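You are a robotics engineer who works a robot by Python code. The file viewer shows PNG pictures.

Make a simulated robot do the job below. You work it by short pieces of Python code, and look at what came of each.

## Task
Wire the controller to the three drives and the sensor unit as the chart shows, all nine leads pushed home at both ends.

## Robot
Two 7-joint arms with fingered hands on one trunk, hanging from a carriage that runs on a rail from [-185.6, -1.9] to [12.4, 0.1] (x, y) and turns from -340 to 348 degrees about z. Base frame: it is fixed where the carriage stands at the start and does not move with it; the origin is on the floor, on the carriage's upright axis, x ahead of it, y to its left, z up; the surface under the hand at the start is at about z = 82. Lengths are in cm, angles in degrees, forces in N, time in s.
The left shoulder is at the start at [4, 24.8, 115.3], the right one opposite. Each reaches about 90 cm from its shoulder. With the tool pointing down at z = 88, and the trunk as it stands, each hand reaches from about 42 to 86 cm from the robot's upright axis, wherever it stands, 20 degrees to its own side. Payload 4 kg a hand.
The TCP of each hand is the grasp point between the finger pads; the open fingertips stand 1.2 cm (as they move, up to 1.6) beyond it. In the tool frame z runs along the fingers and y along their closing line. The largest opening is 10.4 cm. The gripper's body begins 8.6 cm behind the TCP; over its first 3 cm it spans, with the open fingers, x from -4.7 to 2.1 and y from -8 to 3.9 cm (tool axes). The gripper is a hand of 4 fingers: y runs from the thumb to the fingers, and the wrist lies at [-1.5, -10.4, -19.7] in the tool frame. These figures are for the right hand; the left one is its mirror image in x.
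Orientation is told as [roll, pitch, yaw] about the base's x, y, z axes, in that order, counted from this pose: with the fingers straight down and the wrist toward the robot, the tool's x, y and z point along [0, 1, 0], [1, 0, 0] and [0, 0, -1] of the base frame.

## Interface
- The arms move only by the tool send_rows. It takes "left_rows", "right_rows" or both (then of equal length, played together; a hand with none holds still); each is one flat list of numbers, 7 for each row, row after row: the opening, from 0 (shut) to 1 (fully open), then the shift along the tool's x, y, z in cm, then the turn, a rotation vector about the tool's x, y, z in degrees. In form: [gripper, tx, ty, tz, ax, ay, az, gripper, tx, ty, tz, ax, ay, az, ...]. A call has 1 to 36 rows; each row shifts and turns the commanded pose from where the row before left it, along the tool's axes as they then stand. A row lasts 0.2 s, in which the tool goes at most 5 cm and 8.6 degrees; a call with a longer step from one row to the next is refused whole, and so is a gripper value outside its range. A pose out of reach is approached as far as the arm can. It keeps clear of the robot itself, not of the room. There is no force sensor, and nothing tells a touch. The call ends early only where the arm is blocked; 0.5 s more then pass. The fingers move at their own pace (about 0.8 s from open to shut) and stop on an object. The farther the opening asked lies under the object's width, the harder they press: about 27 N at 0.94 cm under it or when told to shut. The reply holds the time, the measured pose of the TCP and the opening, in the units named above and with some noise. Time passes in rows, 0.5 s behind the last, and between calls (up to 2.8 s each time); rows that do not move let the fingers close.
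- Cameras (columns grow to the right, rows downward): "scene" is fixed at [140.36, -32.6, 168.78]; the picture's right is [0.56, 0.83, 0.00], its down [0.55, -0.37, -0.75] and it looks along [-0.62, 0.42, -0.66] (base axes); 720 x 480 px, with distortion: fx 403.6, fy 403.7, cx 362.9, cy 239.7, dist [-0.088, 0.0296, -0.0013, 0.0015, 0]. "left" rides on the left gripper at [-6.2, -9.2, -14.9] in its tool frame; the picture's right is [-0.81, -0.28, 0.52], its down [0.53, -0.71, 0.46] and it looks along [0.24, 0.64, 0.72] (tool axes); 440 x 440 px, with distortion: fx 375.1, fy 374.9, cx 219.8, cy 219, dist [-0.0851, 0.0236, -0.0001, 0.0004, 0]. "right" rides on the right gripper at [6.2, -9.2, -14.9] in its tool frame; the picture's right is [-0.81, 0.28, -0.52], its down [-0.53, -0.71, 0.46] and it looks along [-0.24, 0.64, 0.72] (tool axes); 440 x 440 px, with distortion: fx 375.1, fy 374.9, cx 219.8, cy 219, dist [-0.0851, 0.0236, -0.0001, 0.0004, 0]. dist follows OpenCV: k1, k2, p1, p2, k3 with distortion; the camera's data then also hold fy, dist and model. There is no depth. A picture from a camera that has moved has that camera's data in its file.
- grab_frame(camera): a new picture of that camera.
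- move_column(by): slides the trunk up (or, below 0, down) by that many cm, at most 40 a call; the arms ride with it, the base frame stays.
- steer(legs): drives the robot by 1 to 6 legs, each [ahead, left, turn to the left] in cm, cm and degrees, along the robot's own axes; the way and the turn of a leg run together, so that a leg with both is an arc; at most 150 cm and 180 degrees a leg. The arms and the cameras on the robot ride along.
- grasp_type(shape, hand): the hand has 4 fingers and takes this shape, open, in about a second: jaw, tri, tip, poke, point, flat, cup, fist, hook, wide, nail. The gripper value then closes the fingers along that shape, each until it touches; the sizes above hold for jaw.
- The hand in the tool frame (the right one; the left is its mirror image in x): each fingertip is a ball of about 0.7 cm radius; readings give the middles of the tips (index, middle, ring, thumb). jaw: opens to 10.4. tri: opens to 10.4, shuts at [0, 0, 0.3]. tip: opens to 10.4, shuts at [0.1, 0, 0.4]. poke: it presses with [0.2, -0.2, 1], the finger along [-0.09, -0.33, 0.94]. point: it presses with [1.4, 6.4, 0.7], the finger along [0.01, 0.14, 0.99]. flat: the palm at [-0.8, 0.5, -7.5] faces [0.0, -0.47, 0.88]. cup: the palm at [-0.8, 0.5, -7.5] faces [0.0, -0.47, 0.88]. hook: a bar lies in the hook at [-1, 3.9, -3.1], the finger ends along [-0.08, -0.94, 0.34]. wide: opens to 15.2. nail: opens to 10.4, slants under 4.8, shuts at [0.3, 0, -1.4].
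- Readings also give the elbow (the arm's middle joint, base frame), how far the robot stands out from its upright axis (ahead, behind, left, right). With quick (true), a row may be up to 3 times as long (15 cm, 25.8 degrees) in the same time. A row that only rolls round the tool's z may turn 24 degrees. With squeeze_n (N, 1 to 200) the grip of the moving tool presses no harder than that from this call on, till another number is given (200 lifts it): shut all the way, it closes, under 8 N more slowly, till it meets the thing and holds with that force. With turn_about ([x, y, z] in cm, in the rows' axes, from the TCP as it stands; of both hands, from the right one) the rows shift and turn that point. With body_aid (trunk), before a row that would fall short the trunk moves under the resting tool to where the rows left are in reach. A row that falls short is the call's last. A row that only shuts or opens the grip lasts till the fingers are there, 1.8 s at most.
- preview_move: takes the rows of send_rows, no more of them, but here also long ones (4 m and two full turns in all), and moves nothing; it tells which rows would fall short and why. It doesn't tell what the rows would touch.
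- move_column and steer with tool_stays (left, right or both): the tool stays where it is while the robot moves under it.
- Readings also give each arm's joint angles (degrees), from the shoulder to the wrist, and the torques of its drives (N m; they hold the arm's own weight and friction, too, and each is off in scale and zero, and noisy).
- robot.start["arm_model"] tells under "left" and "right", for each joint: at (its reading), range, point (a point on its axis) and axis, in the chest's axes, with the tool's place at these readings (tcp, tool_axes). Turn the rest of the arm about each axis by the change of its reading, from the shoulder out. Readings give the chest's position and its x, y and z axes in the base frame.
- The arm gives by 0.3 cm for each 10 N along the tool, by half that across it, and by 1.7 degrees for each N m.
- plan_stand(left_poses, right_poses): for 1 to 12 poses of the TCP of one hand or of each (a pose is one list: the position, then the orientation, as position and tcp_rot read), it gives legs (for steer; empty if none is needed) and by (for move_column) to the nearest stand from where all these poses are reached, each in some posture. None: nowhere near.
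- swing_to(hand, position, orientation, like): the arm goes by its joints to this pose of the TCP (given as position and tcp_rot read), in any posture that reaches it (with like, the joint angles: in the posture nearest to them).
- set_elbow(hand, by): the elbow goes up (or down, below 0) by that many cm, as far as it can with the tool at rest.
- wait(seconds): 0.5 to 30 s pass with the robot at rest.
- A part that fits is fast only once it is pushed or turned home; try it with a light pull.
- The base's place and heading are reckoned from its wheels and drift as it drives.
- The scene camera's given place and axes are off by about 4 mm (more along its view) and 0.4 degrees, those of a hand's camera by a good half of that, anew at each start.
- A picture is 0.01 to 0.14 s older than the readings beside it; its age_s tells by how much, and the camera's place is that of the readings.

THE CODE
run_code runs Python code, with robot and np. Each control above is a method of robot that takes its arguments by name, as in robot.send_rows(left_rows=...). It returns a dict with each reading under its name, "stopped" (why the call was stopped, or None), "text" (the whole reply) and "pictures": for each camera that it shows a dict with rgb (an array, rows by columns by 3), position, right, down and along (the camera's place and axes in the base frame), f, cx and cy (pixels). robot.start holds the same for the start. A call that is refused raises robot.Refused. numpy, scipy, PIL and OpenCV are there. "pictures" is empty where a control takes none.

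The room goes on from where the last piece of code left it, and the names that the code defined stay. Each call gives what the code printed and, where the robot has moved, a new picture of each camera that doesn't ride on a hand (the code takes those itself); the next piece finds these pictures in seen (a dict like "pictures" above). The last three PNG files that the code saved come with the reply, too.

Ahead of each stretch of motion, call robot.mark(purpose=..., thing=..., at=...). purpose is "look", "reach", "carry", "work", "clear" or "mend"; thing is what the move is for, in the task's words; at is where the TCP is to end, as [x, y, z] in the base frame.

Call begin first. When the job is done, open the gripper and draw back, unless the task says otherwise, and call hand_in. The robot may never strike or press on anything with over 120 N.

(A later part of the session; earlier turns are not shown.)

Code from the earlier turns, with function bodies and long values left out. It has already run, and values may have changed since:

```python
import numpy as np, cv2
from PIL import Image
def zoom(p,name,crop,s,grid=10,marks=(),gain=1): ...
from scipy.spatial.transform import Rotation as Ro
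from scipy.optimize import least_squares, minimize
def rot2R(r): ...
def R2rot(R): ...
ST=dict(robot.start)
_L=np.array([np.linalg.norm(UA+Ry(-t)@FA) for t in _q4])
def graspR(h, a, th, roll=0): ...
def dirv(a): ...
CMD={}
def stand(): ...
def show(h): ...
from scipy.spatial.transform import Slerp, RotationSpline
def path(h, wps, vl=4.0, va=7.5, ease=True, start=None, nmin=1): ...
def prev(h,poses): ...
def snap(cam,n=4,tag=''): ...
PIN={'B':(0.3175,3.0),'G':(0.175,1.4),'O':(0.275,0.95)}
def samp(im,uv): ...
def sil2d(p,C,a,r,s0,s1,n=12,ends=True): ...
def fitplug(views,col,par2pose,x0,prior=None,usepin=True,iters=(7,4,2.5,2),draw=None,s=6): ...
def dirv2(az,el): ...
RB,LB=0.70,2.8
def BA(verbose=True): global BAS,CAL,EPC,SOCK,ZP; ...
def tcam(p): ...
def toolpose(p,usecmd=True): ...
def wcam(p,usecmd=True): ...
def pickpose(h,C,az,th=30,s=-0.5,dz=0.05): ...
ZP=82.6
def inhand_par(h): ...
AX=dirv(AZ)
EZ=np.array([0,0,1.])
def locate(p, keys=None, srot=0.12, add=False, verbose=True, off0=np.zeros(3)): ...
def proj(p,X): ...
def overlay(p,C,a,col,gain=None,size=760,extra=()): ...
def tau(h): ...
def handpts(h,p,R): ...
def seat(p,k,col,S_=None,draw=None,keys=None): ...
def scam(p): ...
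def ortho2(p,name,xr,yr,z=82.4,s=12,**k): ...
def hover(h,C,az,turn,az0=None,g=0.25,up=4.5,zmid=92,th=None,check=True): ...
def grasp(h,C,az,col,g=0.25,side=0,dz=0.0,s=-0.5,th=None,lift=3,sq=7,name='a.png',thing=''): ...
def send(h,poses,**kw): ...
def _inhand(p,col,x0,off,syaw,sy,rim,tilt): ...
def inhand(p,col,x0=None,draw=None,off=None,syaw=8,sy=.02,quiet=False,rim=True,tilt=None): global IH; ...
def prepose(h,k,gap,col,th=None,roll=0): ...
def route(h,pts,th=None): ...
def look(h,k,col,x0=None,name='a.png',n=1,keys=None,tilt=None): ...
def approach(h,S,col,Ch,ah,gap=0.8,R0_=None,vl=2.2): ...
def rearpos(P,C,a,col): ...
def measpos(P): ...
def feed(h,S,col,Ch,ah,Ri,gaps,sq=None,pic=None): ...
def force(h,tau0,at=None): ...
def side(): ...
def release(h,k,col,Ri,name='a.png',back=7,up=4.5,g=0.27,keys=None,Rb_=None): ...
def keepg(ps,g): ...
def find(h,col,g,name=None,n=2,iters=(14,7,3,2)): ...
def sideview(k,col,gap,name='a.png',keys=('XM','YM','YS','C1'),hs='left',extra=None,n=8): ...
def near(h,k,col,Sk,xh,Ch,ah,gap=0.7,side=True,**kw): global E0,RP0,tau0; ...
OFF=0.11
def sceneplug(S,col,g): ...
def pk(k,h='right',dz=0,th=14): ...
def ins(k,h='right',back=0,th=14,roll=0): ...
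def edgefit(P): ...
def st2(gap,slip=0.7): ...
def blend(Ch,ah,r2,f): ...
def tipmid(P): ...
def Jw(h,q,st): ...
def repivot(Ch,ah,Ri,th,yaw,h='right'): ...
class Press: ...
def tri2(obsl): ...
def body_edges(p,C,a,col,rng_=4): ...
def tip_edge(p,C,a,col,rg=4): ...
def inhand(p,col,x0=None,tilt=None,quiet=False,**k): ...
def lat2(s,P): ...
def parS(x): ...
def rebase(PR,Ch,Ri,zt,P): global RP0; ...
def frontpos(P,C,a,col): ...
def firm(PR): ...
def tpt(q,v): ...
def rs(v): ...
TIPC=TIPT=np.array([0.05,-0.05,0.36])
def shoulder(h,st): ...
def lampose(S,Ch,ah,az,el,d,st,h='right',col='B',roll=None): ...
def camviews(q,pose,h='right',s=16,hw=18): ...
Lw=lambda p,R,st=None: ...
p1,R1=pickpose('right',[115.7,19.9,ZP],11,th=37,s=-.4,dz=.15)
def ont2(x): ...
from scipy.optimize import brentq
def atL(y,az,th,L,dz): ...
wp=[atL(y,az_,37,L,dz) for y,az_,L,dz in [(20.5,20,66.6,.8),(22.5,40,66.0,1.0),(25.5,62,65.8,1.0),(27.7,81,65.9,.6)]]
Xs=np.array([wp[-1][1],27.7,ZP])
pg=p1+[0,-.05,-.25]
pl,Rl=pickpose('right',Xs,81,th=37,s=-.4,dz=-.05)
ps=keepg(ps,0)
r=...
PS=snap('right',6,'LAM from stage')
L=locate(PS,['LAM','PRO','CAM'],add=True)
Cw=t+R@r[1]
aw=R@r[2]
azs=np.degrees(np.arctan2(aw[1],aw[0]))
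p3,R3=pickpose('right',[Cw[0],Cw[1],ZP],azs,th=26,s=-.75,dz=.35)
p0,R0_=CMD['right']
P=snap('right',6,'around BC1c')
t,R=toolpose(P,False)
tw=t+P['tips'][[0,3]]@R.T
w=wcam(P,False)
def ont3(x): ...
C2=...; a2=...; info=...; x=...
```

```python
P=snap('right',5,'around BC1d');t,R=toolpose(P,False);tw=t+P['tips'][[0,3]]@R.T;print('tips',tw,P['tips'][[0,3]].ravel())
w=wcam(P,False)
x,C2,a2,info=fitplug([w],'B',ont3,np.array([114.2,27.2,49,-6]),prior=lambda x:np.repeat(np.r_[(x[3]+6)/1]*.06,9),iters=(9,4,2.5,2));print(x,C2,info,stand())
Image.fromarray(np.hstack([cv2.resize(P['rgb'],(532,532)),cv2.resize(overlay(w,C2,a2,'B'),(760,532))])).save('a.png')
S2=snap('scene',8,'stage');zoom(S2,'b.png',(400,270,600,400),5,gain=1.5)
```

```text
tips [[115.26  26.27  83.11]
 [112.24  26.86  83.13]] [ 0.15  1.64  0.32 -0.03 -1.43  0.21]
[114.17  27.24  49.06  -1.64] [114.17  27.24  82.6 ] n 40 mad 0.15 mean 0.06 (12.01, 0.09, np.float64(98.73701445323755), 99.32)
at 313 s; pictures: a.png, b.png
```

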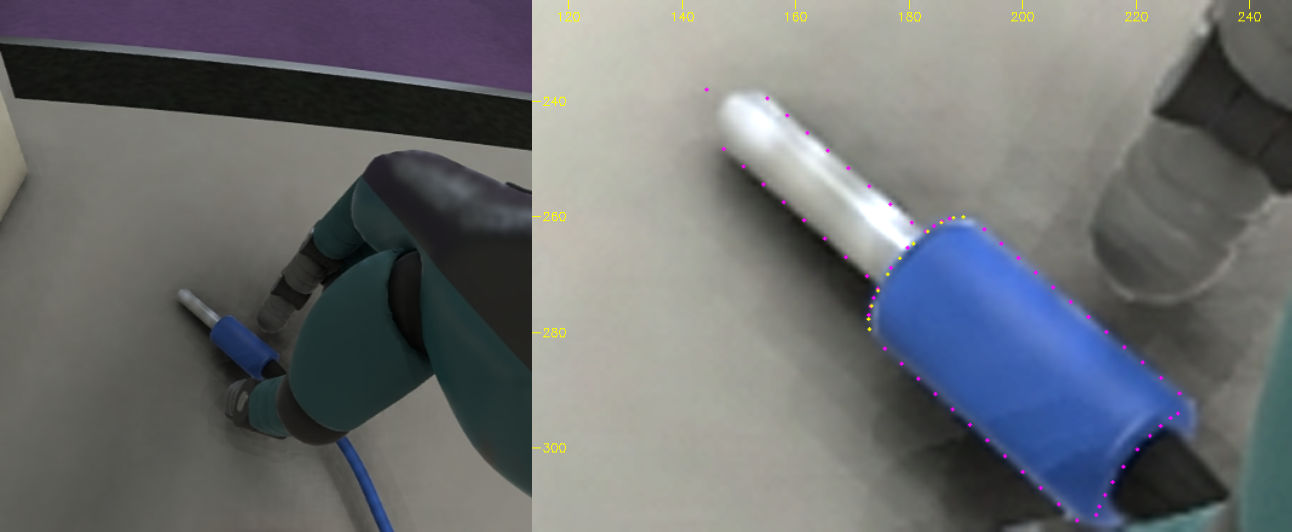

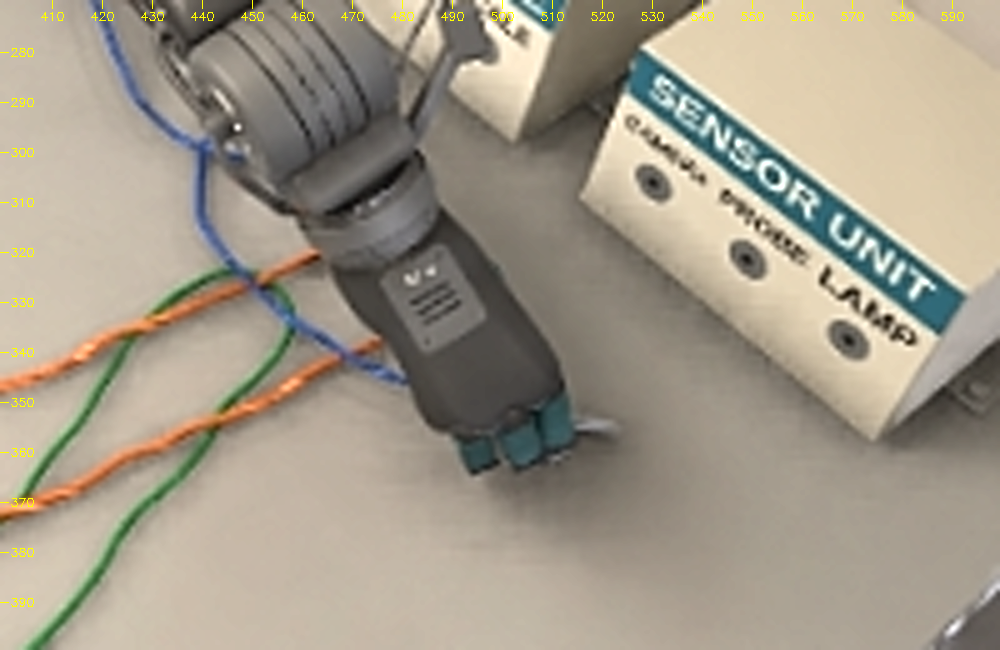

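```python
x,C2,a2,info=fitplug([w],'B',lambda x:ont3([*x,-7.5]),np.array([114.2,27.2,49]),iters=(5,3,2));print(x,C2,info)
Image.fromarray(overlay(w,C2,a2,'B')).save('a.png')
SL=np.array([121.53,40.23,86.81]);st=stand()
R3=graspR('right',dirv(x[2]+3),18.5);nrm=np.cross(np.cross(a2,EZ),a2);nrm/=np.linalg.norm(nrm)
T3=C2-.72*a2+.12*nrm;p3=T3-R3@TIPT;print(T3,Lw(p3,R3),Lw(p3+[0,0,4],R3))
ahp=R3.T@a2;Chp=R3.T@(C2-p3);print(Chp,ahp)
for az_,d in [(85,-3),(85,0),(85,.6),(85,1.1),(87,1.1),(83,1.1)]:
    p,R,ex,r=lampose(SL,Chp,ahp,az_,-1.5,d,st);print(az_,d,p,np.round(R2rot(R),1),'ex %.2f'%ex,r,'cam',handpts('right',p,R)[10])
pl,Rl,_,_=lampose(SL,Chp,ahp,85,-1.5,-3,st)
sl=Slerp([0,1],Ro.from_matrix([R3,Rl]))
ps=path('right',[(p3+[0.1,.2,1.8],sl(.1).as_matrix(),0),(p3*.5+pl*.5+[0.6,0,1.6],sl(.55).as_matrix(),0),(pl,Rl,0)],start=(p3,R3),va=8.3)
print([round(Lw(p,R),1) for p,R,_ in ps],[round(float((p+R@(Chp+4.4*ahp))[2]),1) for p,R,_ in ps],[round(float(handpts('right',p,R)[:,2].min()),1) for p,R,_ in ps],[round(float(handpts('right',p,R)[10,1]),1) for p,R,_ in ps])
pe_,Re_,_,_=lampose(SL,Chp,ahp,85,-1.5,1.1,st)
prev('right',keepg(path('right',[(p3,R3,.24)]),.24)+ps+[(pl+(pe_-pl)*f,Re_,0) for f in(.3,.6,.8,.9,1)])
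```

```text
[114.09  27.25  46.39] [114.09  27.25  82.74] n 35 mad 0.15 mean -0.10
[113.61  26.75  82.95] 67.65131539550904 67.8981868772612
[ 0.64 -0.01  0.78] [0.9  0.05 0.44]
85 -3 [120.8   31.97  87.25] [ 19.7 -52.2   1.8] ex -0.97 37.5 cam [102.41  32.2   89.85]
85 0 [120.77  34.97  87.25] [ 19.7 -52.2   1.8] ex -0.24 37.5 cam [102.38  35.2   89.85]
85 0.6 [120.79  35.56  87.25] [ 19.7 -52.2   1.8] ex -0.05 37.5 cam [102.4   35.8   89.84]
85 1.1 [120.81  36.06  87.24] [ 19.7 -52.2   1.8] ex 0.11 37.5 cam [102.42  36.3   89.83]
87 1.1 [120.98  36.04  87.24] [ 19.6 -52.7   3.9] ex 0.36 37.0 cam [102.56  35.63  89.67]
83 1.1 [120.65  36.09  87.24] [ 19.7 -52.2  -0.2] ex -0.11 37.5 cam [102.28  36.97  89.83]
[np.float64(66.9), np.float64(65.5), np.float64(64.8), np.float64(64.7), np.float64(64.8), np.float64(64.9), np.float64(65.1), np.float64(65.6), np.float64(66.4), np.float64(66.9)] [83.3, 84.6, 85.4, 86.0, 86.4, 86.6, 86.8, 86.8, 86.8, 86.8] [83.0, 84.1, 84.4, 84.6, 84.7, 84.6, 84.5, 84.5, 84.4, 84.3] [33.5, 33.7, 33.9, 34.1, 34.1, 33.9, 33.6, 33.1, 32.5, 32.2]
preview: 20 every row is in reach
at 313 s; pictures: scene, a.png
```

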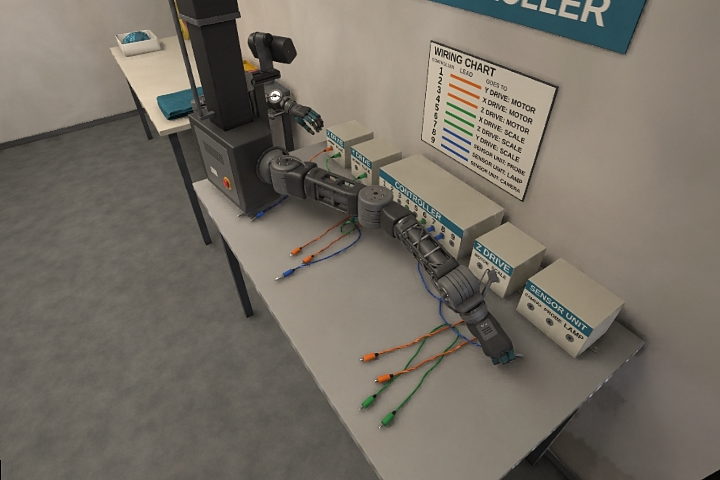

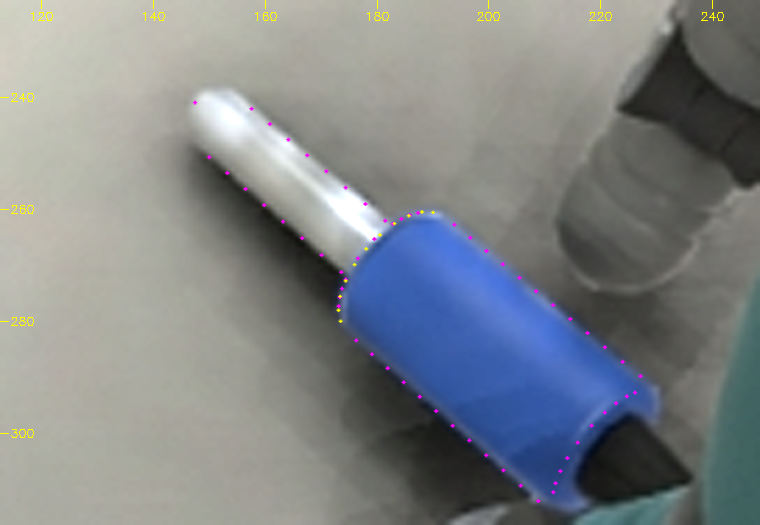

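```python
R3=graspR('right',dirv(x[2]+5),18.5);T3=C2-.7*a2+.1*nrm;p3=T3-R3@TIPT;print(Lw(p3,R3))
robot.mark(purpose='reach',thing='blue lead 8, second plug',at=p3.tolist())
p3c=p3+[.1,-.05,-.18]
send('right',keepg(path('right',[(p3c,R3,.22)],va=7),.22));show('right');print(stand())
P=snap('right',4,'around BC1e');t,R=toolpose(P,False);tw=t+P['tips'][[0,3]]@R.T;w=wcam(P,False)
x,C2,a2,info=fitplug([w],'B',lambda x:ont3([*x,-7.5]),x,iters=(5,3,2));print(x,C2,info)
e=tw.mean(0)-C2;sd_=np.cross(EZ,a2);sd_/=np.linalg.norm(sd_);print('tips',tw,'along %.2f side %.2f up %.2f'%(e@a2,e@sd_,e@nrm))
Image.fromarray(overlay(w,C2,a2,'B')).save('a.png')
```

```text
67.51481804007426
r p [113.59  26.61  83.21] err [-0.07  0.06  0.13] w 2.32 q [81, 71, 76, 24, -85, -58, 55] t 314.1
right p [113.59  26.61  83.21] rot [18.5, 0.0, -38.9] w 2.32 q [81.4, 70.6, 76.3, 23.5, -85.4, -58.5, 55.1] elbow [66.05, 20.33, 98.63] t 314.1
(12.15, 0.13, np.float64(98.74834024617488), 99.48)
[114.13  27.1   46.15] [114.13  27.1   82.74] n 44 mad 0.15 mean 0.13
tips [[115.14  25.41  82.83]
 [112.22  27.8   82.93]] along -0.68 side -0.02 up 0.05
at 314 s; pictures: scene, a.png
```

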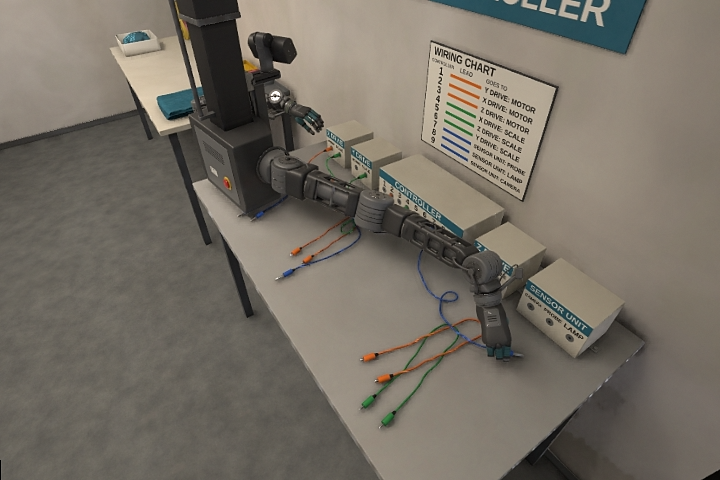

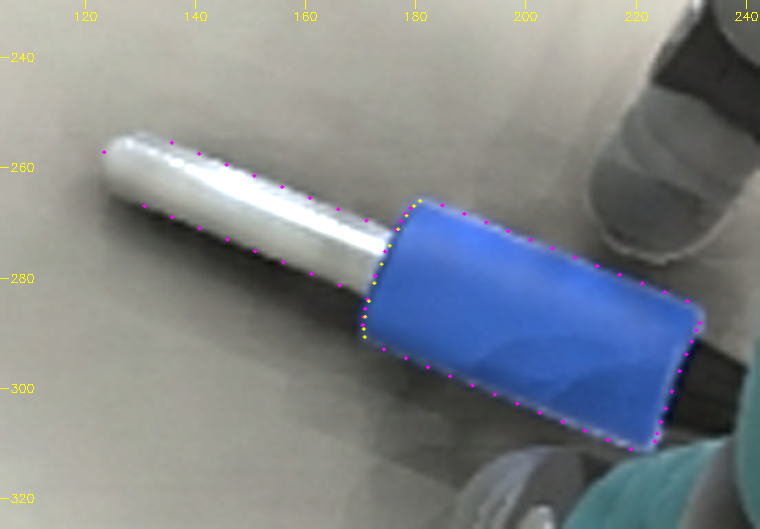

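```python
Chp=R.T@(C2-t);ahp=R.T@a2;Chp[1]=-.08;ahp[1]=.02;ahp/=np.linalg.norm(ahp);st=stand()
pl,Rl,_,_=lampose(SL,Chp,ahp,85.5,-1,-3,st);sl=Slerp([0,1],Ro.from_matrix([R3,Rl]))
ps=keepg(path('right',[(p3c+[0.2,.2,1.9],sl(.1).as_matrix(),0),(p3c*.5+pl*.5+[1.0,0,1.5],sl(.55).as_matrix(),0),(pl,Rl,0)],va=8.3),0)
print([round(float(Lw(p,R)),1) for p,R,_ in ps])
send('right',[(p3c,R3,0)],squeeze_n=5);tp=np.array(ST['right_fingertips'])[[0,3]];print(tp.ravel())
if tp[0,1]-tp[1,1]>2.8: send('right',[(p3c,R3,0)]*2);print(np.array(ST['right_fingertips'])[[0,3]].ravel())
robot.mark(purpose='carry',thing='blue lead 8, second plug to SENSOR UNIT LAMP',at=pl.tolist())
send('right',ps);PL_=snap('right',1,'before LAM');S2=snap('scene',1,'before LAM');show('right');print(stand(),PL_['tips'][[0,3]].ravel())
zoom(PL_,'a.png',(20,150,300,400),4,gain=1.5,grid=20);zoom(S2,'b.png',(520,305,590,375),12,gain=1.5)
```

```text
[66.6, 65.3, 64.9, 65.1, 65.2, 65.3, 65.8, 66.5, 66.9]
r p [113.63  26.35  83.37] err [-0.03 -0.2   0.29] w 1.0 q [82, 71, 76, 23, -86, -59, 56] t 314.8
[ 0.05  1.34  0.33  0.02 -1.38  0.31]
r p [120.83  32.04  87.28] err [-0.08  0.    0.06] w 0.77 q [20, 65, 83, 30, 38, -8, -38] t 317.4
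right p [120.83  32.04  87.28] rot [23.2, -51.3, -1.6] w 0.77 q [19.8, 65.1, 83.3, 29.7, 38.4, -8.0, -37.6] elbow [65.91, 16.57, 89.69] t 317.4
(12.02, 0.19, np.float64(98.74267743577892), 99.94) [ 0.13  1.19  0.49  0.11 -1.39  0.24]
at 318 s; pictures: scene, a.png, b.png
```

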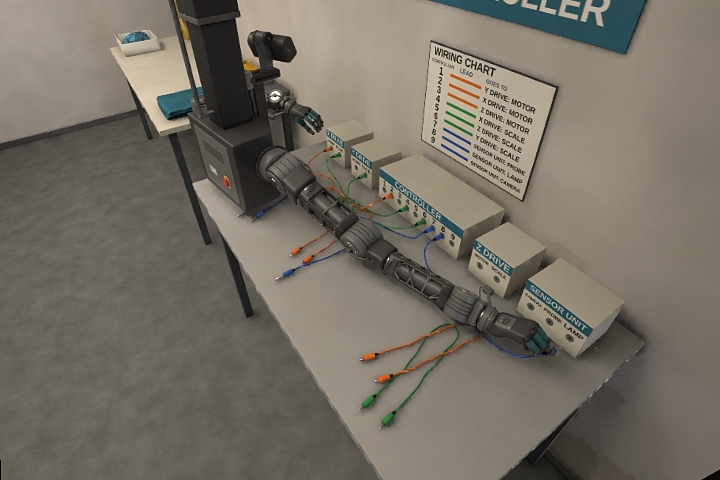

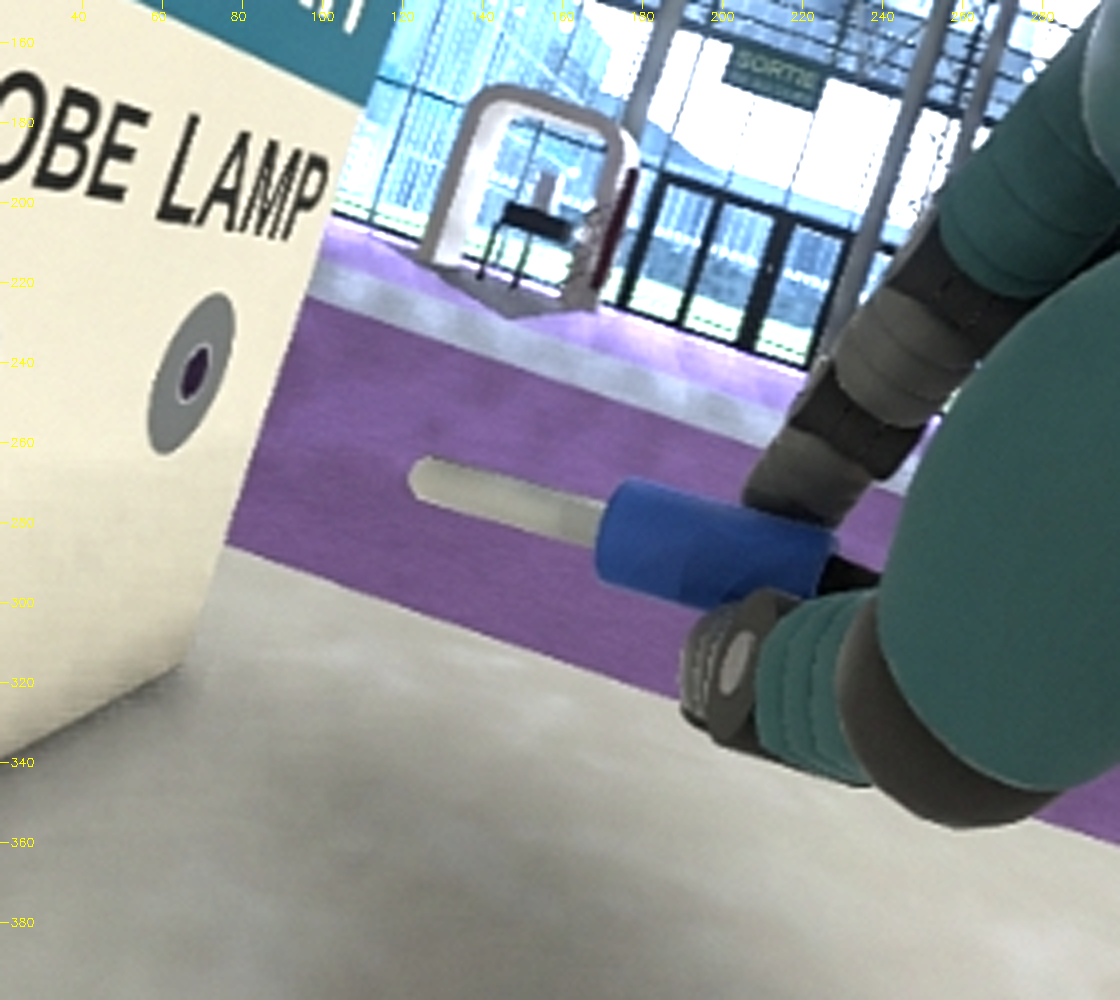

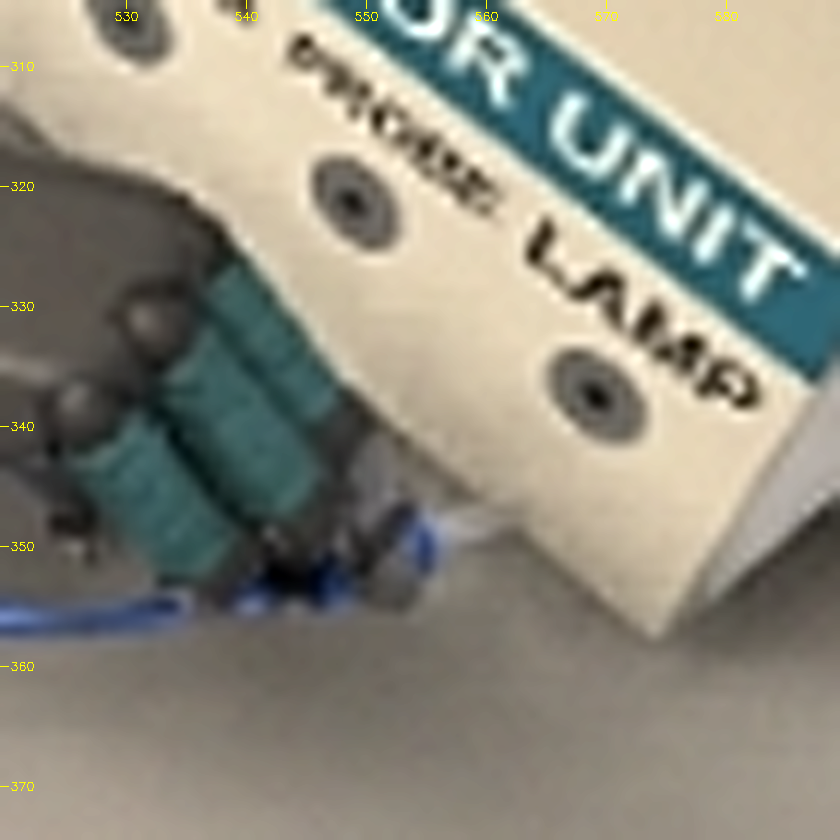

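```python
xh,Ch,ah=inhand(PL_,'B',[0.6,-.1,.7,26,-8]);print(IH['sd'])
L=locate(PL_,['LAM','PRO'],add=True,off0=SL-SOCK['LAM']);Sk=L[0]['LAM'];eL=measpos(PL_)-PL_['cmd'][0];print(Sk,eL,Sk+eL)
t,R=toolpose(PL_);Cw=t+R@Ch;aw=R@ah;tipw=Cw+4.4*aw;print('tip-S',tipw-Sk,'az %.1f el %.1f'%(np.degrees(np.arctan2(aw[1],aw[0])),np.degrees(np.arcsin(aw[2]))))
Image.fromarray(overlay(tcam(PL_),*IH['app'],'B')).save('a.png')
sc=scam(S2);off=np.array([569.2,337.4])-proj(sc,Sk);print(off)
zoom(S2,'b.png',(540,328,580,362),22,grid=5,gain=1.25,marks=[q+off for q in proj(sc,[Sk,tipw,Cw+1.4*aw,Cw-1.4*aw])]+[(*(q+off),(255,255,0)) for q in proj(sc,[tipw+[.5,0,0],tipw-[.5,0,0]])]);print(tau('right'))
```

```text
(raw face -13.1 rim 0) inhand [ 0.7   0.02  0.81 29.4   0.59 -0.11  0.98] face -13.2 sd 0.2 n 22 rim 0 tip 1 mad 0.13 alts [(np.float64(-13.2), np.float64(2.2))] pin [4.53 0.06 2.97] sep 2.58 d 0.11
0.23067851194533728
locate {'LAM': (1.097, 48)} off [-0.15 -0.06  0.14] +- [0.07 0.05 0.05] rot [-0.  0.  0.] cost 0.1
[121.78  40.25  86.9 ] [-0.13  0.02  0.03] [121.65  40.27  86.92]
tip-S [ 0.06 -2.9  -0.23] az 83.1 el -3.5
[0.42 0.52]
[ 1.68 20.1  -0.91  8.17  0.29  0.5   0.05]
at 318 s; pictures: a.png, b.png
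```

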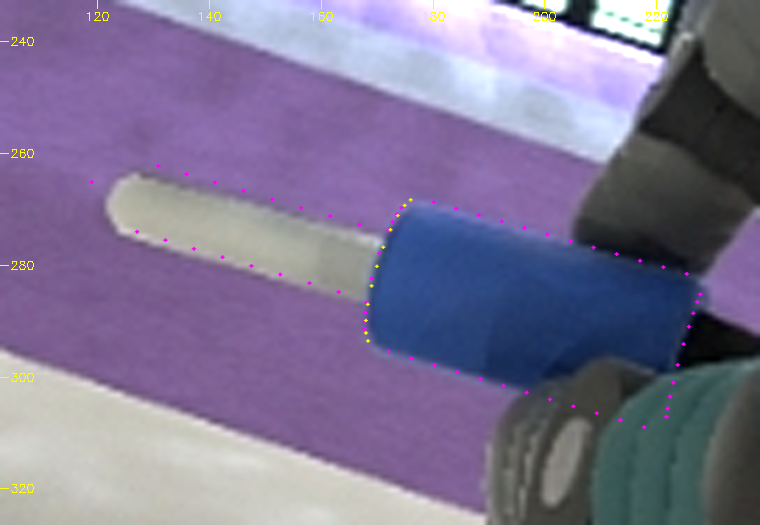

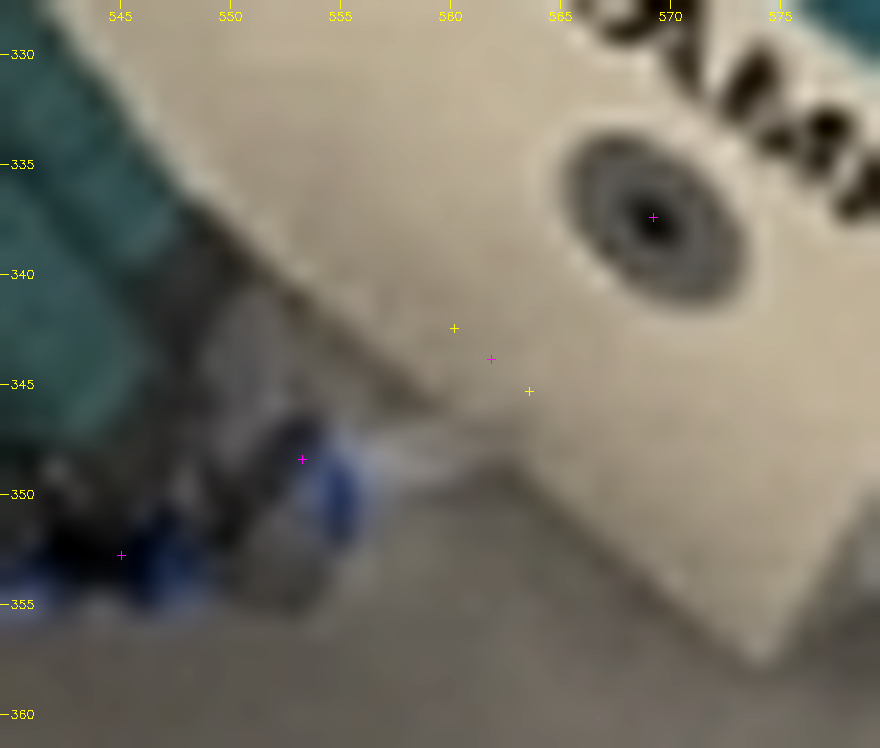

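```python
def gedge(p,uv,nr,rg,minc=12):
    g=p['rgb'].astype(float);ts=np.arange(-rg,rg+.01,.1);E=np.full(uv.shape,np.nan)
    for i in range(len(uv)):
        q=uv[i]+ts[:,None]*nr[i];d=np.linalg.norm(samp(g,q+.6*nr[i])-samp(g,q-.6*nr[i]),axis=1);j=d.argmax()
        if 0<j<len(ts)-1 and d[j]>minc:
            k=np.arange(max(0,j-8),min(len(ts),j+9));ww=np.maximum(d[k]-.6*d[j],0);E[i]=uv[i]+(ww@ts[k])/ww.sum()*nr[i]
    return E
def model2d(q,C,a,col='B',smin=.1):
    rp,Lp=PIN[col];U=[];N=[]
    for r_,s0,s1,n in [(RB,smin,LB/2-.1,6),(rp,LB/2+.5,LB/2+Lp-.45,8)]:
        u,nn=sil2d(q,C,a,r_,s0,s1,n,False);U.append(u);N.append(nn)
    fw=proj(q,C+a*2)-proj(q,C);fw/=np.linalg.norm(fw);v=q['position']-C;w_=v-(v@a)*a;w_/=np.linalg.norm(w_);u_=np.cross(a,w_);face=(q['position']-C-a*LB/2)@a
    t=np.radians([-60,-50,-40,40,50,60])[:,None];sg=-1 if face>0 else 1
    U.append(proj(q,C+a*(LB/2-.02)+(RB-.02)*(sg*np.cos(t)*w_+np.sin(t)*u_)));N.append(np.tile(fw,(6,1)))
    vt=q['position']-(C+a*(LB/2+Lp));vt/=np.linalg.norm(vt);ap=a-(a@vt)*vt;ap/=np.linalg.norm(ap)
    U.append(np.tile(proj(q,C+a*(LB/2+Lp-rp)+rp*ap),(3,1)));N.append(np.tile(fw,(3,1)))
    return np.vstack(U),np.vstack(N)
def fit2(P,x0,extra=None,sy=.06,name='a.png',col='B',rgs=(5,3,2,1.5)):
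    q=tcam(P);h=P['cam'];pp_=inhand_par(h);x=np.array(x0[:5],float);tp=P['tips'][[0,3]];sx=1 if h=='right' else -1
    for rg in rgs:
        U,N=model2d(q,*pp_(x),col);E=gedge(q,U,N,rg)
        def res(x):
            d=np.nan_to_num(((E-model2d(q,*pp_(x),col)[0])*N).sum(1));fs=max(.4,rg/4);d=np.sign(d)*fs*np.sqrt(np.log1p((d/fs)**2))/.3
            return np.r_[d,(x[1]+sx*(tp[:,0].mean()-x[0])*np.tan(np.radians(x[4]))-tp[:,1].mean()-OFF)/sy,extra(*pp_(x)) if extra else []]
        r=least_squares(res,x);x=r.x
    C,a=pp_(x);sd=np.sqrt(np.diag(np.linalg.pinv(r.jac.T@r.jac)));d=np.cross(np.r_[tp[:,0].mean(),0,tp[:,2].mean()]-C*[1,0,1],a*[1,0,1])[1]*-sx
    print('fit2',x,'+-',sd,'cost %.1f n %d d %.2f'%(2*r.cost,np.isfinite(E[:,0]).sum(),d))
    if name: Image.fromarray(overlay(q,C,a,col,extra=[e for e in E if np.isfinite(e[0])])).save(name)
    return x,C,a
for th in(29,38):
    xh,Ch,ah=fit2(PL_,[0.65,-.0,.85,th,3 if th>30 else 0])
    Cw=t+R@Ch;aw=R@ah;tipw=Cw+4.4*aw;print('tip-S',tipw-Sk,'az %.1f el %.1f'%(np.degrees(np.arctan2(aw[1],aw[0])),np.degrees(np.arcsin(aw[2]))),proj(sc,[tipw,Cw+1.4*aw,Cw-1.4*aw])+off)
Sb=snap('scene',1,'before LAM');S3=dict(S2);S3['rgb']=((S2['rgb'].astype(float)+Sb['rgb']+seen['scene']['rgb'])/3).astype(np.uint8)
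zoom(S3,'b.png',(540,328,580,362),22,grid=5,gain=1.25,marks=[q+off for q in proj(sc,[Sk,tipw,Cw+1.4*aw,Cw-1.4*aw])]+[(*(q+off),(255,255,0)) for q in proj(sc,[tipw+[.5,0,0],tipw-[.5,0,0]])])
```

```text
fit2 [ 0.59  0.17  1.09 34.97  2.19] +- [0.03 0.05 0.1  0.56 0.32] cost 56.3 n 37 d 0.33
tip-S [ 0.79 -2.99 -0.46] az 77.8 el -5.7 [[563.82 346.67]
 [554.58 350.08]
 [545.75 353.33]]
fit2 [ 0.6   0.17  1.08 35.06  2.14] +- [0.03 0.05 0.1  0.57 0.31] cost 56.3 n 37 d 0.31
tip-S [ 0.78 -2.99 -0.46] az 77.7 el -5.8 [[563.77 346.64]
 [554.53 350.03]
 [545.7  353.26]]
at 318 s; pictures: a.png, b.png
```

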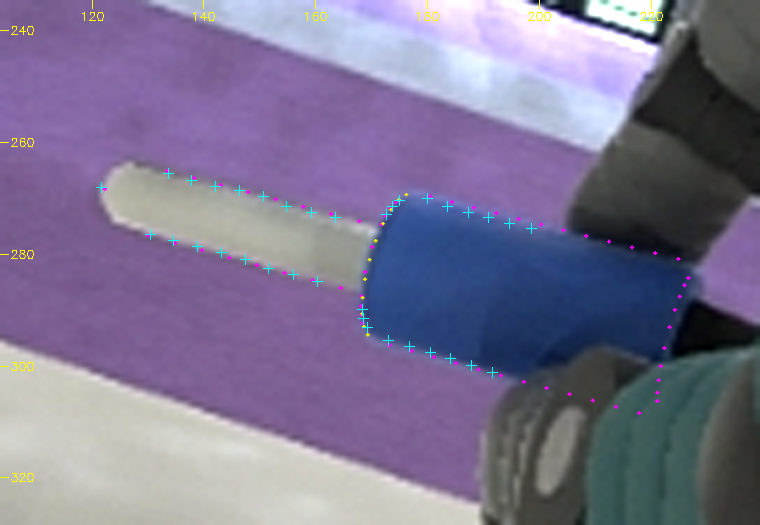

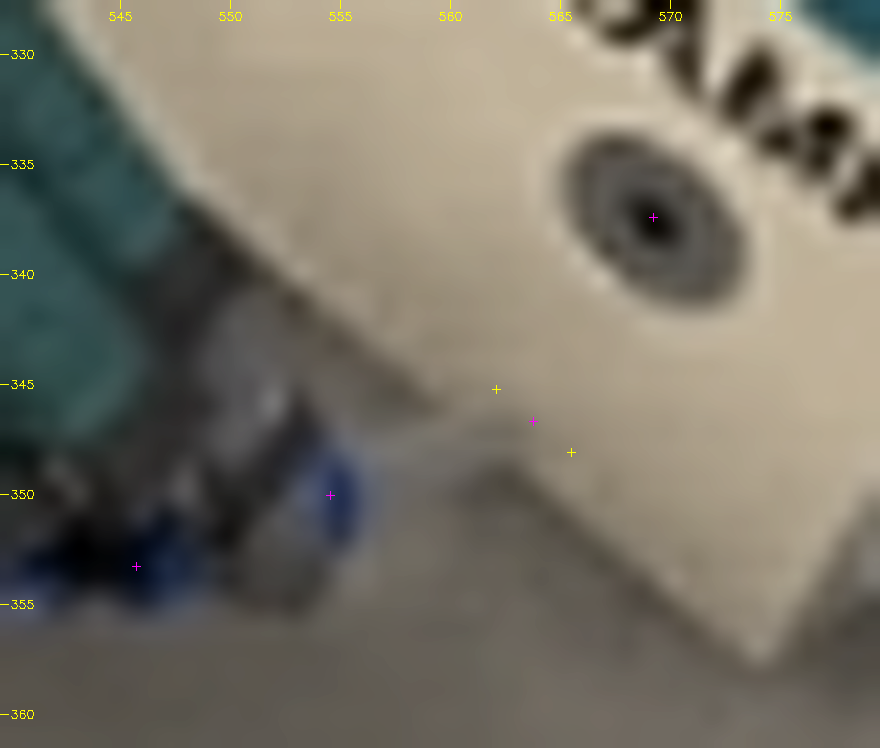

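```python
P=snap('right',1,'LAM b');xh,Ch,ah=fit2(P,xh,name=None,rgs=(3,2,1.5))
def aim(Ch,ah,az_,el,d,Sx,roll=37.5):
    p,R,ex,r=lampose(Sx,Ch,ah,az_,el,d,stand());print('aim az %.1f d %.1f ex %.2f roll %.1f'%(az_,d,ex,r),np.round(R2rot(R),1));return p,R
for az_,d in [(79,0),(79,.5),(81,0),(81,.5)]: aim(Ch,ah,az_,-2,d,Sk)
pa,Ra_=aim(Ch,ah,80,-2,-.6,Sk)
robot.mark(purpose='work',thing='blue lead 8, plug into SENSOR UNIT LAMP',at=(pa+AX*1.6).tolist())
send('right',keepg(path('right',[(pa,Ra_,0)],vl=1.2,va=4),0));tau0=tau('right')
PN=snap('right',1,'near LAM');S2=snap('scene',1,'near LAM');show('right');print(stand(),PN['tips'][[0,3]].ravel())
x2,C2,a2=fit2(PN,xh,rgs=(4,2,1.5));t,R=toolpose(PN,False);Sm=Sk+eL;Cw=t+R@C2;aw=R@a2;tipw=Cw+4.4*aw
print('tip-S',tipw-Sm,'az %.1f el %.1f'%(np.degrees(np.arctan2(aw[1],aw[0])),np.degrees(np.arcsin(aw[2]))))
off=np.array([569.2,337.4])-proj(sc,Sm)
zoom(S2,'b.png',(545,326,585,360),22,grid=5,gain=1.25,marks=[q+off for q in proj(sc,[Sm,tipw,Cw+1.4*aw,Cw-1.4*aw])]+[(*(q+off),(255,255,0)) for q in proj(sc,[tipw+[.5,0,0],tipw-[.5,0,0]])])
zoom(PN,'c.png',(80,210,240,330),6,gain=1.4,grid=20,marks=proj(wcam(PN,False),[Sm,tipw]))
```

```text
fit2 [ 0.57  0.18  1.17 36.28  2.88] +- [0.02 0.05 0.09 0.49 0.35] cost 53.6 n 37 d 0.38
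aim az 79.0 d 0.0 ex -0.61 roll 40.5 [ 29.9 -49.2  -4.2]
aim az 79.0 d 0.5 ex -0.44 roll 40.5 [ 29.9 -49.2  -4.2]
aim az 81.0 d 0.0 ex -0.29 roll 40.5 [ 29.9 -49.2  -2.2]
aim az 81.0 d 0.5 ex -0.13 roll 40.5 [ 29.9 -49.2  -2.2]
aim az 80.0 d -0.6 ex -0.60 roll 40.5 [ 29.9 -49.2  -3.2]
r p [120.2   34.33  87.42] err [-0.1   0.05  0.03] w 0.77 q [17, 67, 78, 27, 52, -8, -39] t 319.3
right p [120.2   34.33  87.42] rot [29.9, -49.1, -3.4] w 0.77 q [16.9, 66.6, 78.1, 27.1, 52.4, -8.4, -39.1] elbow [66.23, 15.8, 90.16] t 319.3
(12.02, 0.22, np.float64(98.74267743577892), 99.94) [ 0.13  1.19  0.49  0.11 -1.39  0.24]
fit2 [ 0.58  0.19  1.14 37.38  2.2 ] +- [0.03 0.05 0.09 0.5  0.29] cost 43.3 n 37 d 0.33
tip-S [ 0.02 -0.55 -0.12] az 79.5 el -3.2
at 319 s; pictures: scene, a.png, b.png, c.png
```

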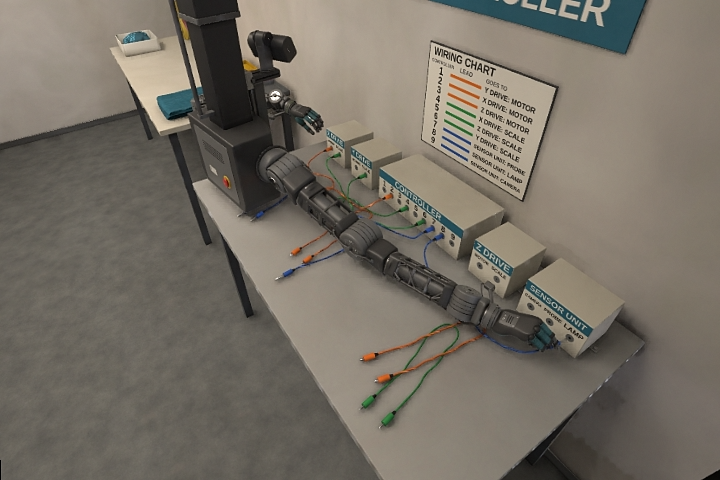

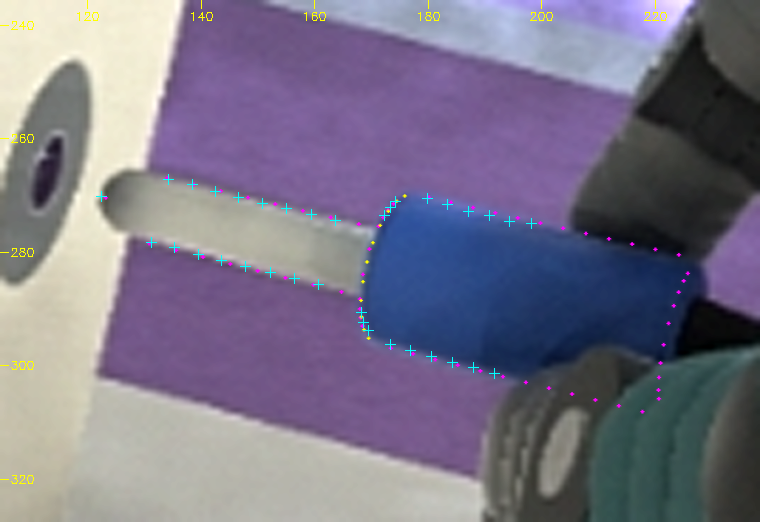

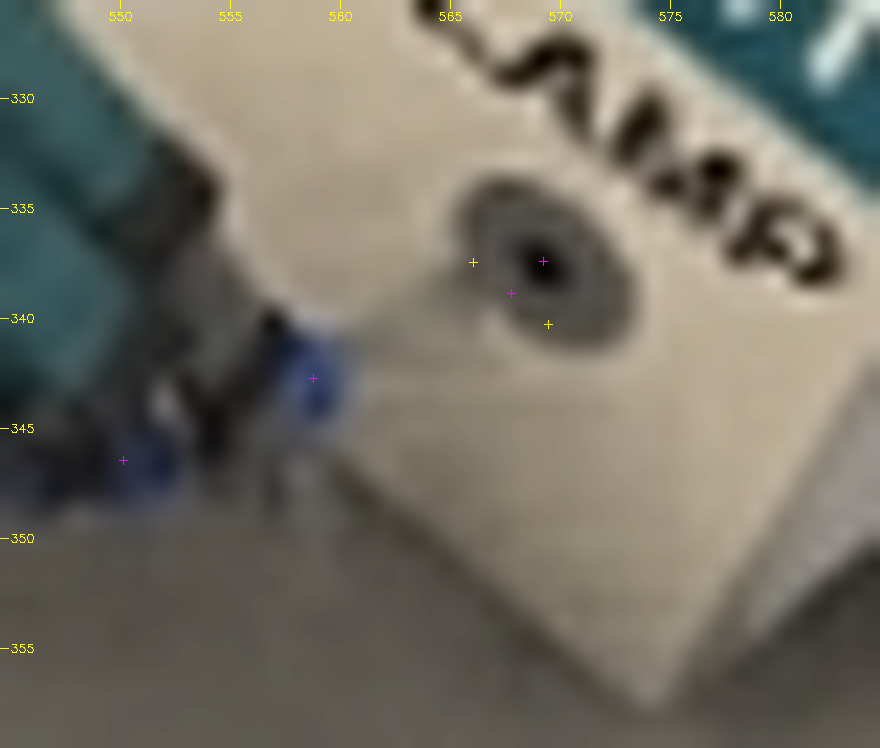

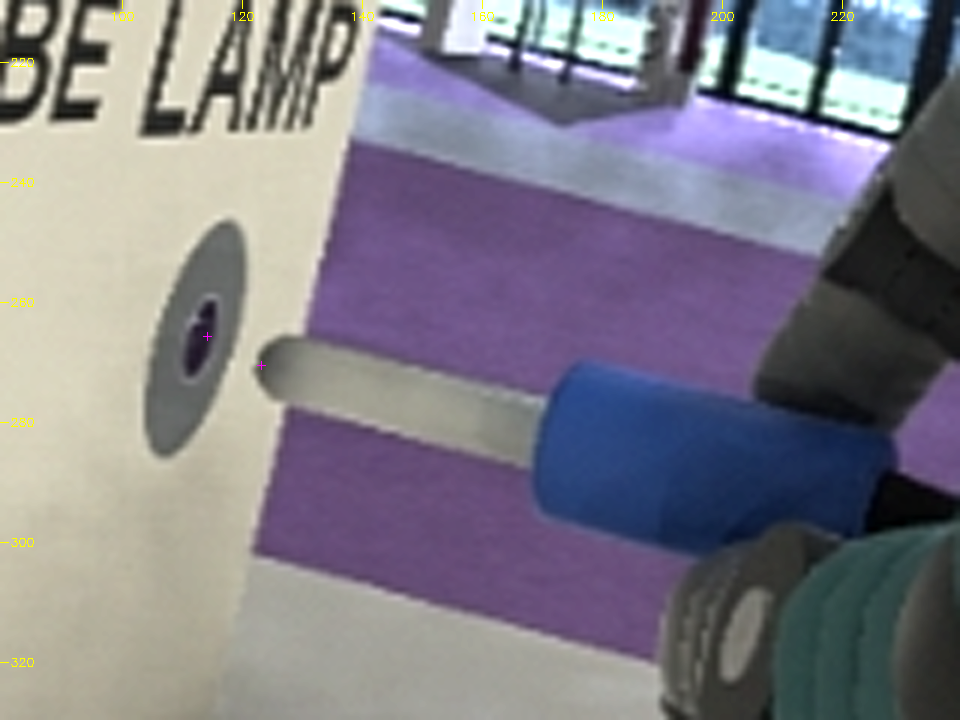

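```python
pb=pa+np.array([0.05,1.12,0.12])
send('right',[(pa+[.02,.3,.1],Ra_,0),(pa+[.03,.7,.12],Ra_,0),(pb,Ra_,0)]);F=force('right',tau0)
P=snap('right',1,'in LAM');t,R=toolpose(P,False);print(P['tips'][[0,3]].ravel(),stand(),'tip-S if unmoved',t+R@(C2+4.4*a2)-Sm)
zoom(P,'a.png',(80,210,240,330),6,gain=1.4,grid=20,marks=list(proj(tcam(P),[C2+4.4*a2,C2+1.4*a2,C2-1.4*a2])))
zoom(PN,'b.png',(80,210,240,330),6,gain=1.4,grid=20,marks=list(proj(tcam(P),[C2+4.4*a2,C2+1.4*a2,C2-1.4*a2])))
```

```text
r p [120.34  35.34  87.55] err [-0.01 -0.06  0.04] w 0.77 q [18, 69, 72, 23, 60, -6, -42] t 320.1
force [-3.1 -1.4  0.2] [ 0.13  1.19  0.49  0.11 -1.39  0.24] (12.04, 0.21, np.float64(98.74267743577892), 99.94) tip-S if unmoved [0.18 0.41 0.06]
at 320 s; pictures: scene, a.png, b.png
```

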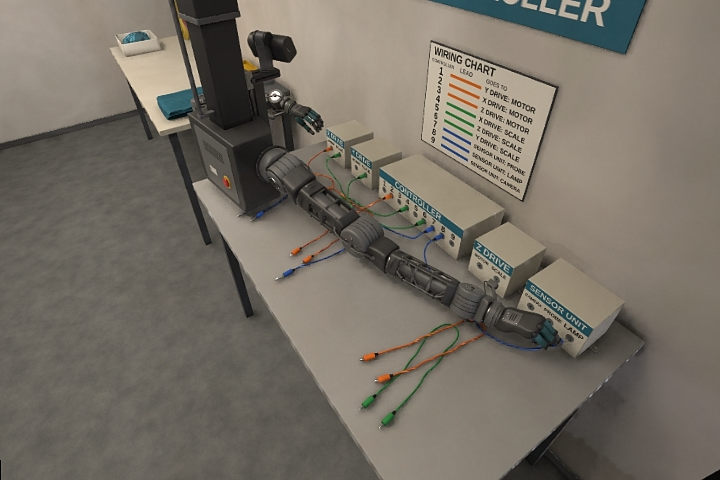

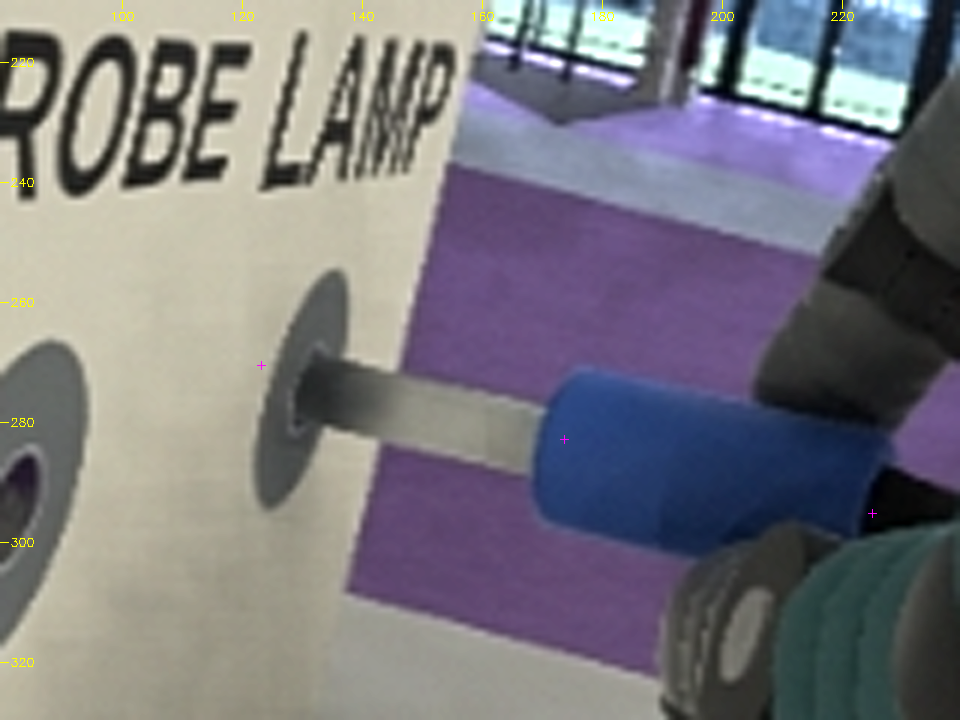

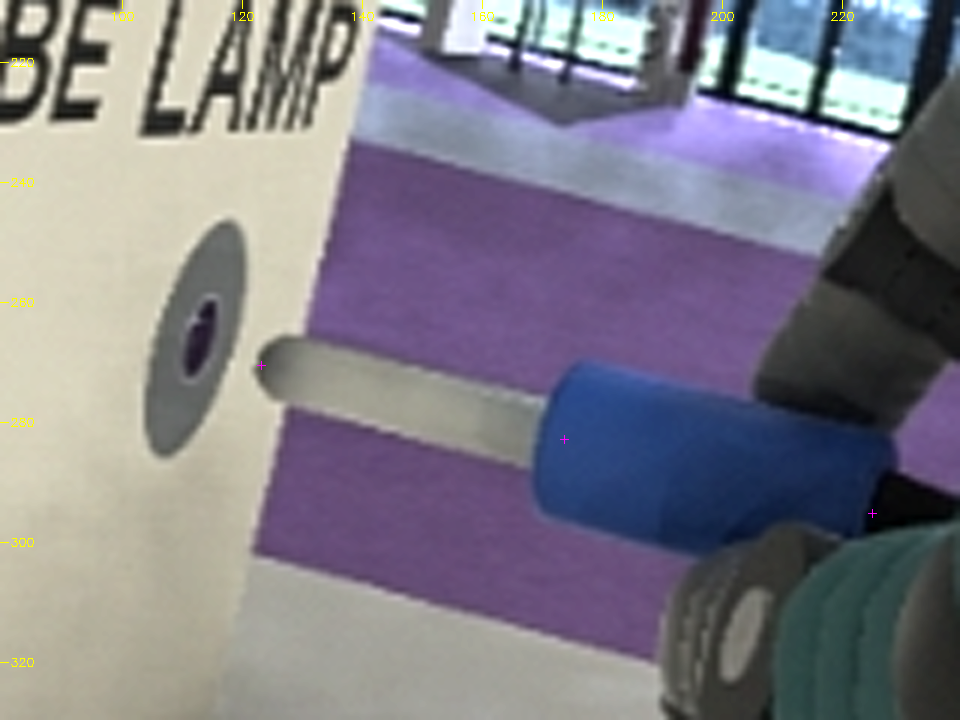

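```python
G=C2-.72*a2;eN=measpos(P)-P['cmd'][0];Sc=Sm-eN
def gpose(az_,el,d,R): return Sc+AX*d/2-dirv2(az_,el)*(5.12-d/2)-R@G
Ropt=rot2R([22,-51.5,-2.5]);sl=Slerp([0,1],Ro.from_matrix([Ra_,Ropt]));ps=[]
for f,az_,el,d in [(.25,82.5,-3,.55),(.5,84,-2,.72),(.75,85,-1.2,.95),(1,85.5,-1,1.2)]:
    R_=sl(f).as_matrix();p_=gpose(az_,el,d,R_);ps.append((p_,R_,0));print(p_,'ex %.2f'%(Lw(p_,R_)-_L[0]),handpts('right',p_,R_)[10])
if max(Lw(p_,R_) for p_,R_,_ in ps)-_L[0]<.25:
    send('right',ps);F=force('right',tau0);show('right')
    P=snap('right',1,'in LAM');t,R=toolpose(P,False);print(P['tips'][[0,3]].ravel(),stand(),'G-S',t+R@G-Sm)
    zoom(P,'a.png',(100,210,260,330),6,gain=1.4,grid=20,marks=list(proj(tcam(P),[C2+1.4*a2,C2-1.4*a2]))+[(*q,(255,255,0)) for q in proj(wcam(P,False),[Sm-AX*g for g in(0,1,2,3,4,5)])])
```

```text
[120.45  35.52  87.42] ex -0.28 [102.18  35.01  90.77]
[120.57  35.69  87.33] ex -0.19 [102.27  35.67  90.52]
[120.65  35.93  87.27] ex -0.09 [102.33  36.41  90.29]
[120.7   36.19  87.25] ex -0.02 [102.36  37.16  90.09]
r p [120.64  36.11  87.38] err [-0.06 -0.08  0.13] w 0.75 q [37, 69, 75, 19, 39, -1, -48] t 321.2
force [-10.8  -5.9   2.7] right p [120.64  36.11  87.38] rot [22.4, -51.1, -2.9] w 0.75 q [36.6, 68.8, 75.3, 19.0, 38.9, -0.7, -47.9] elbow [66.04, 18.23, 92.91] t 321.2
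[ 0.01  1.15  0.43  0.02 -1.3   0.31] (12.05, 0.24, np.float64(98.74267743577892), 99.59) G-S [-0.47 -3.85  0.18]
at 321 s; pictures: scene, a.png
```

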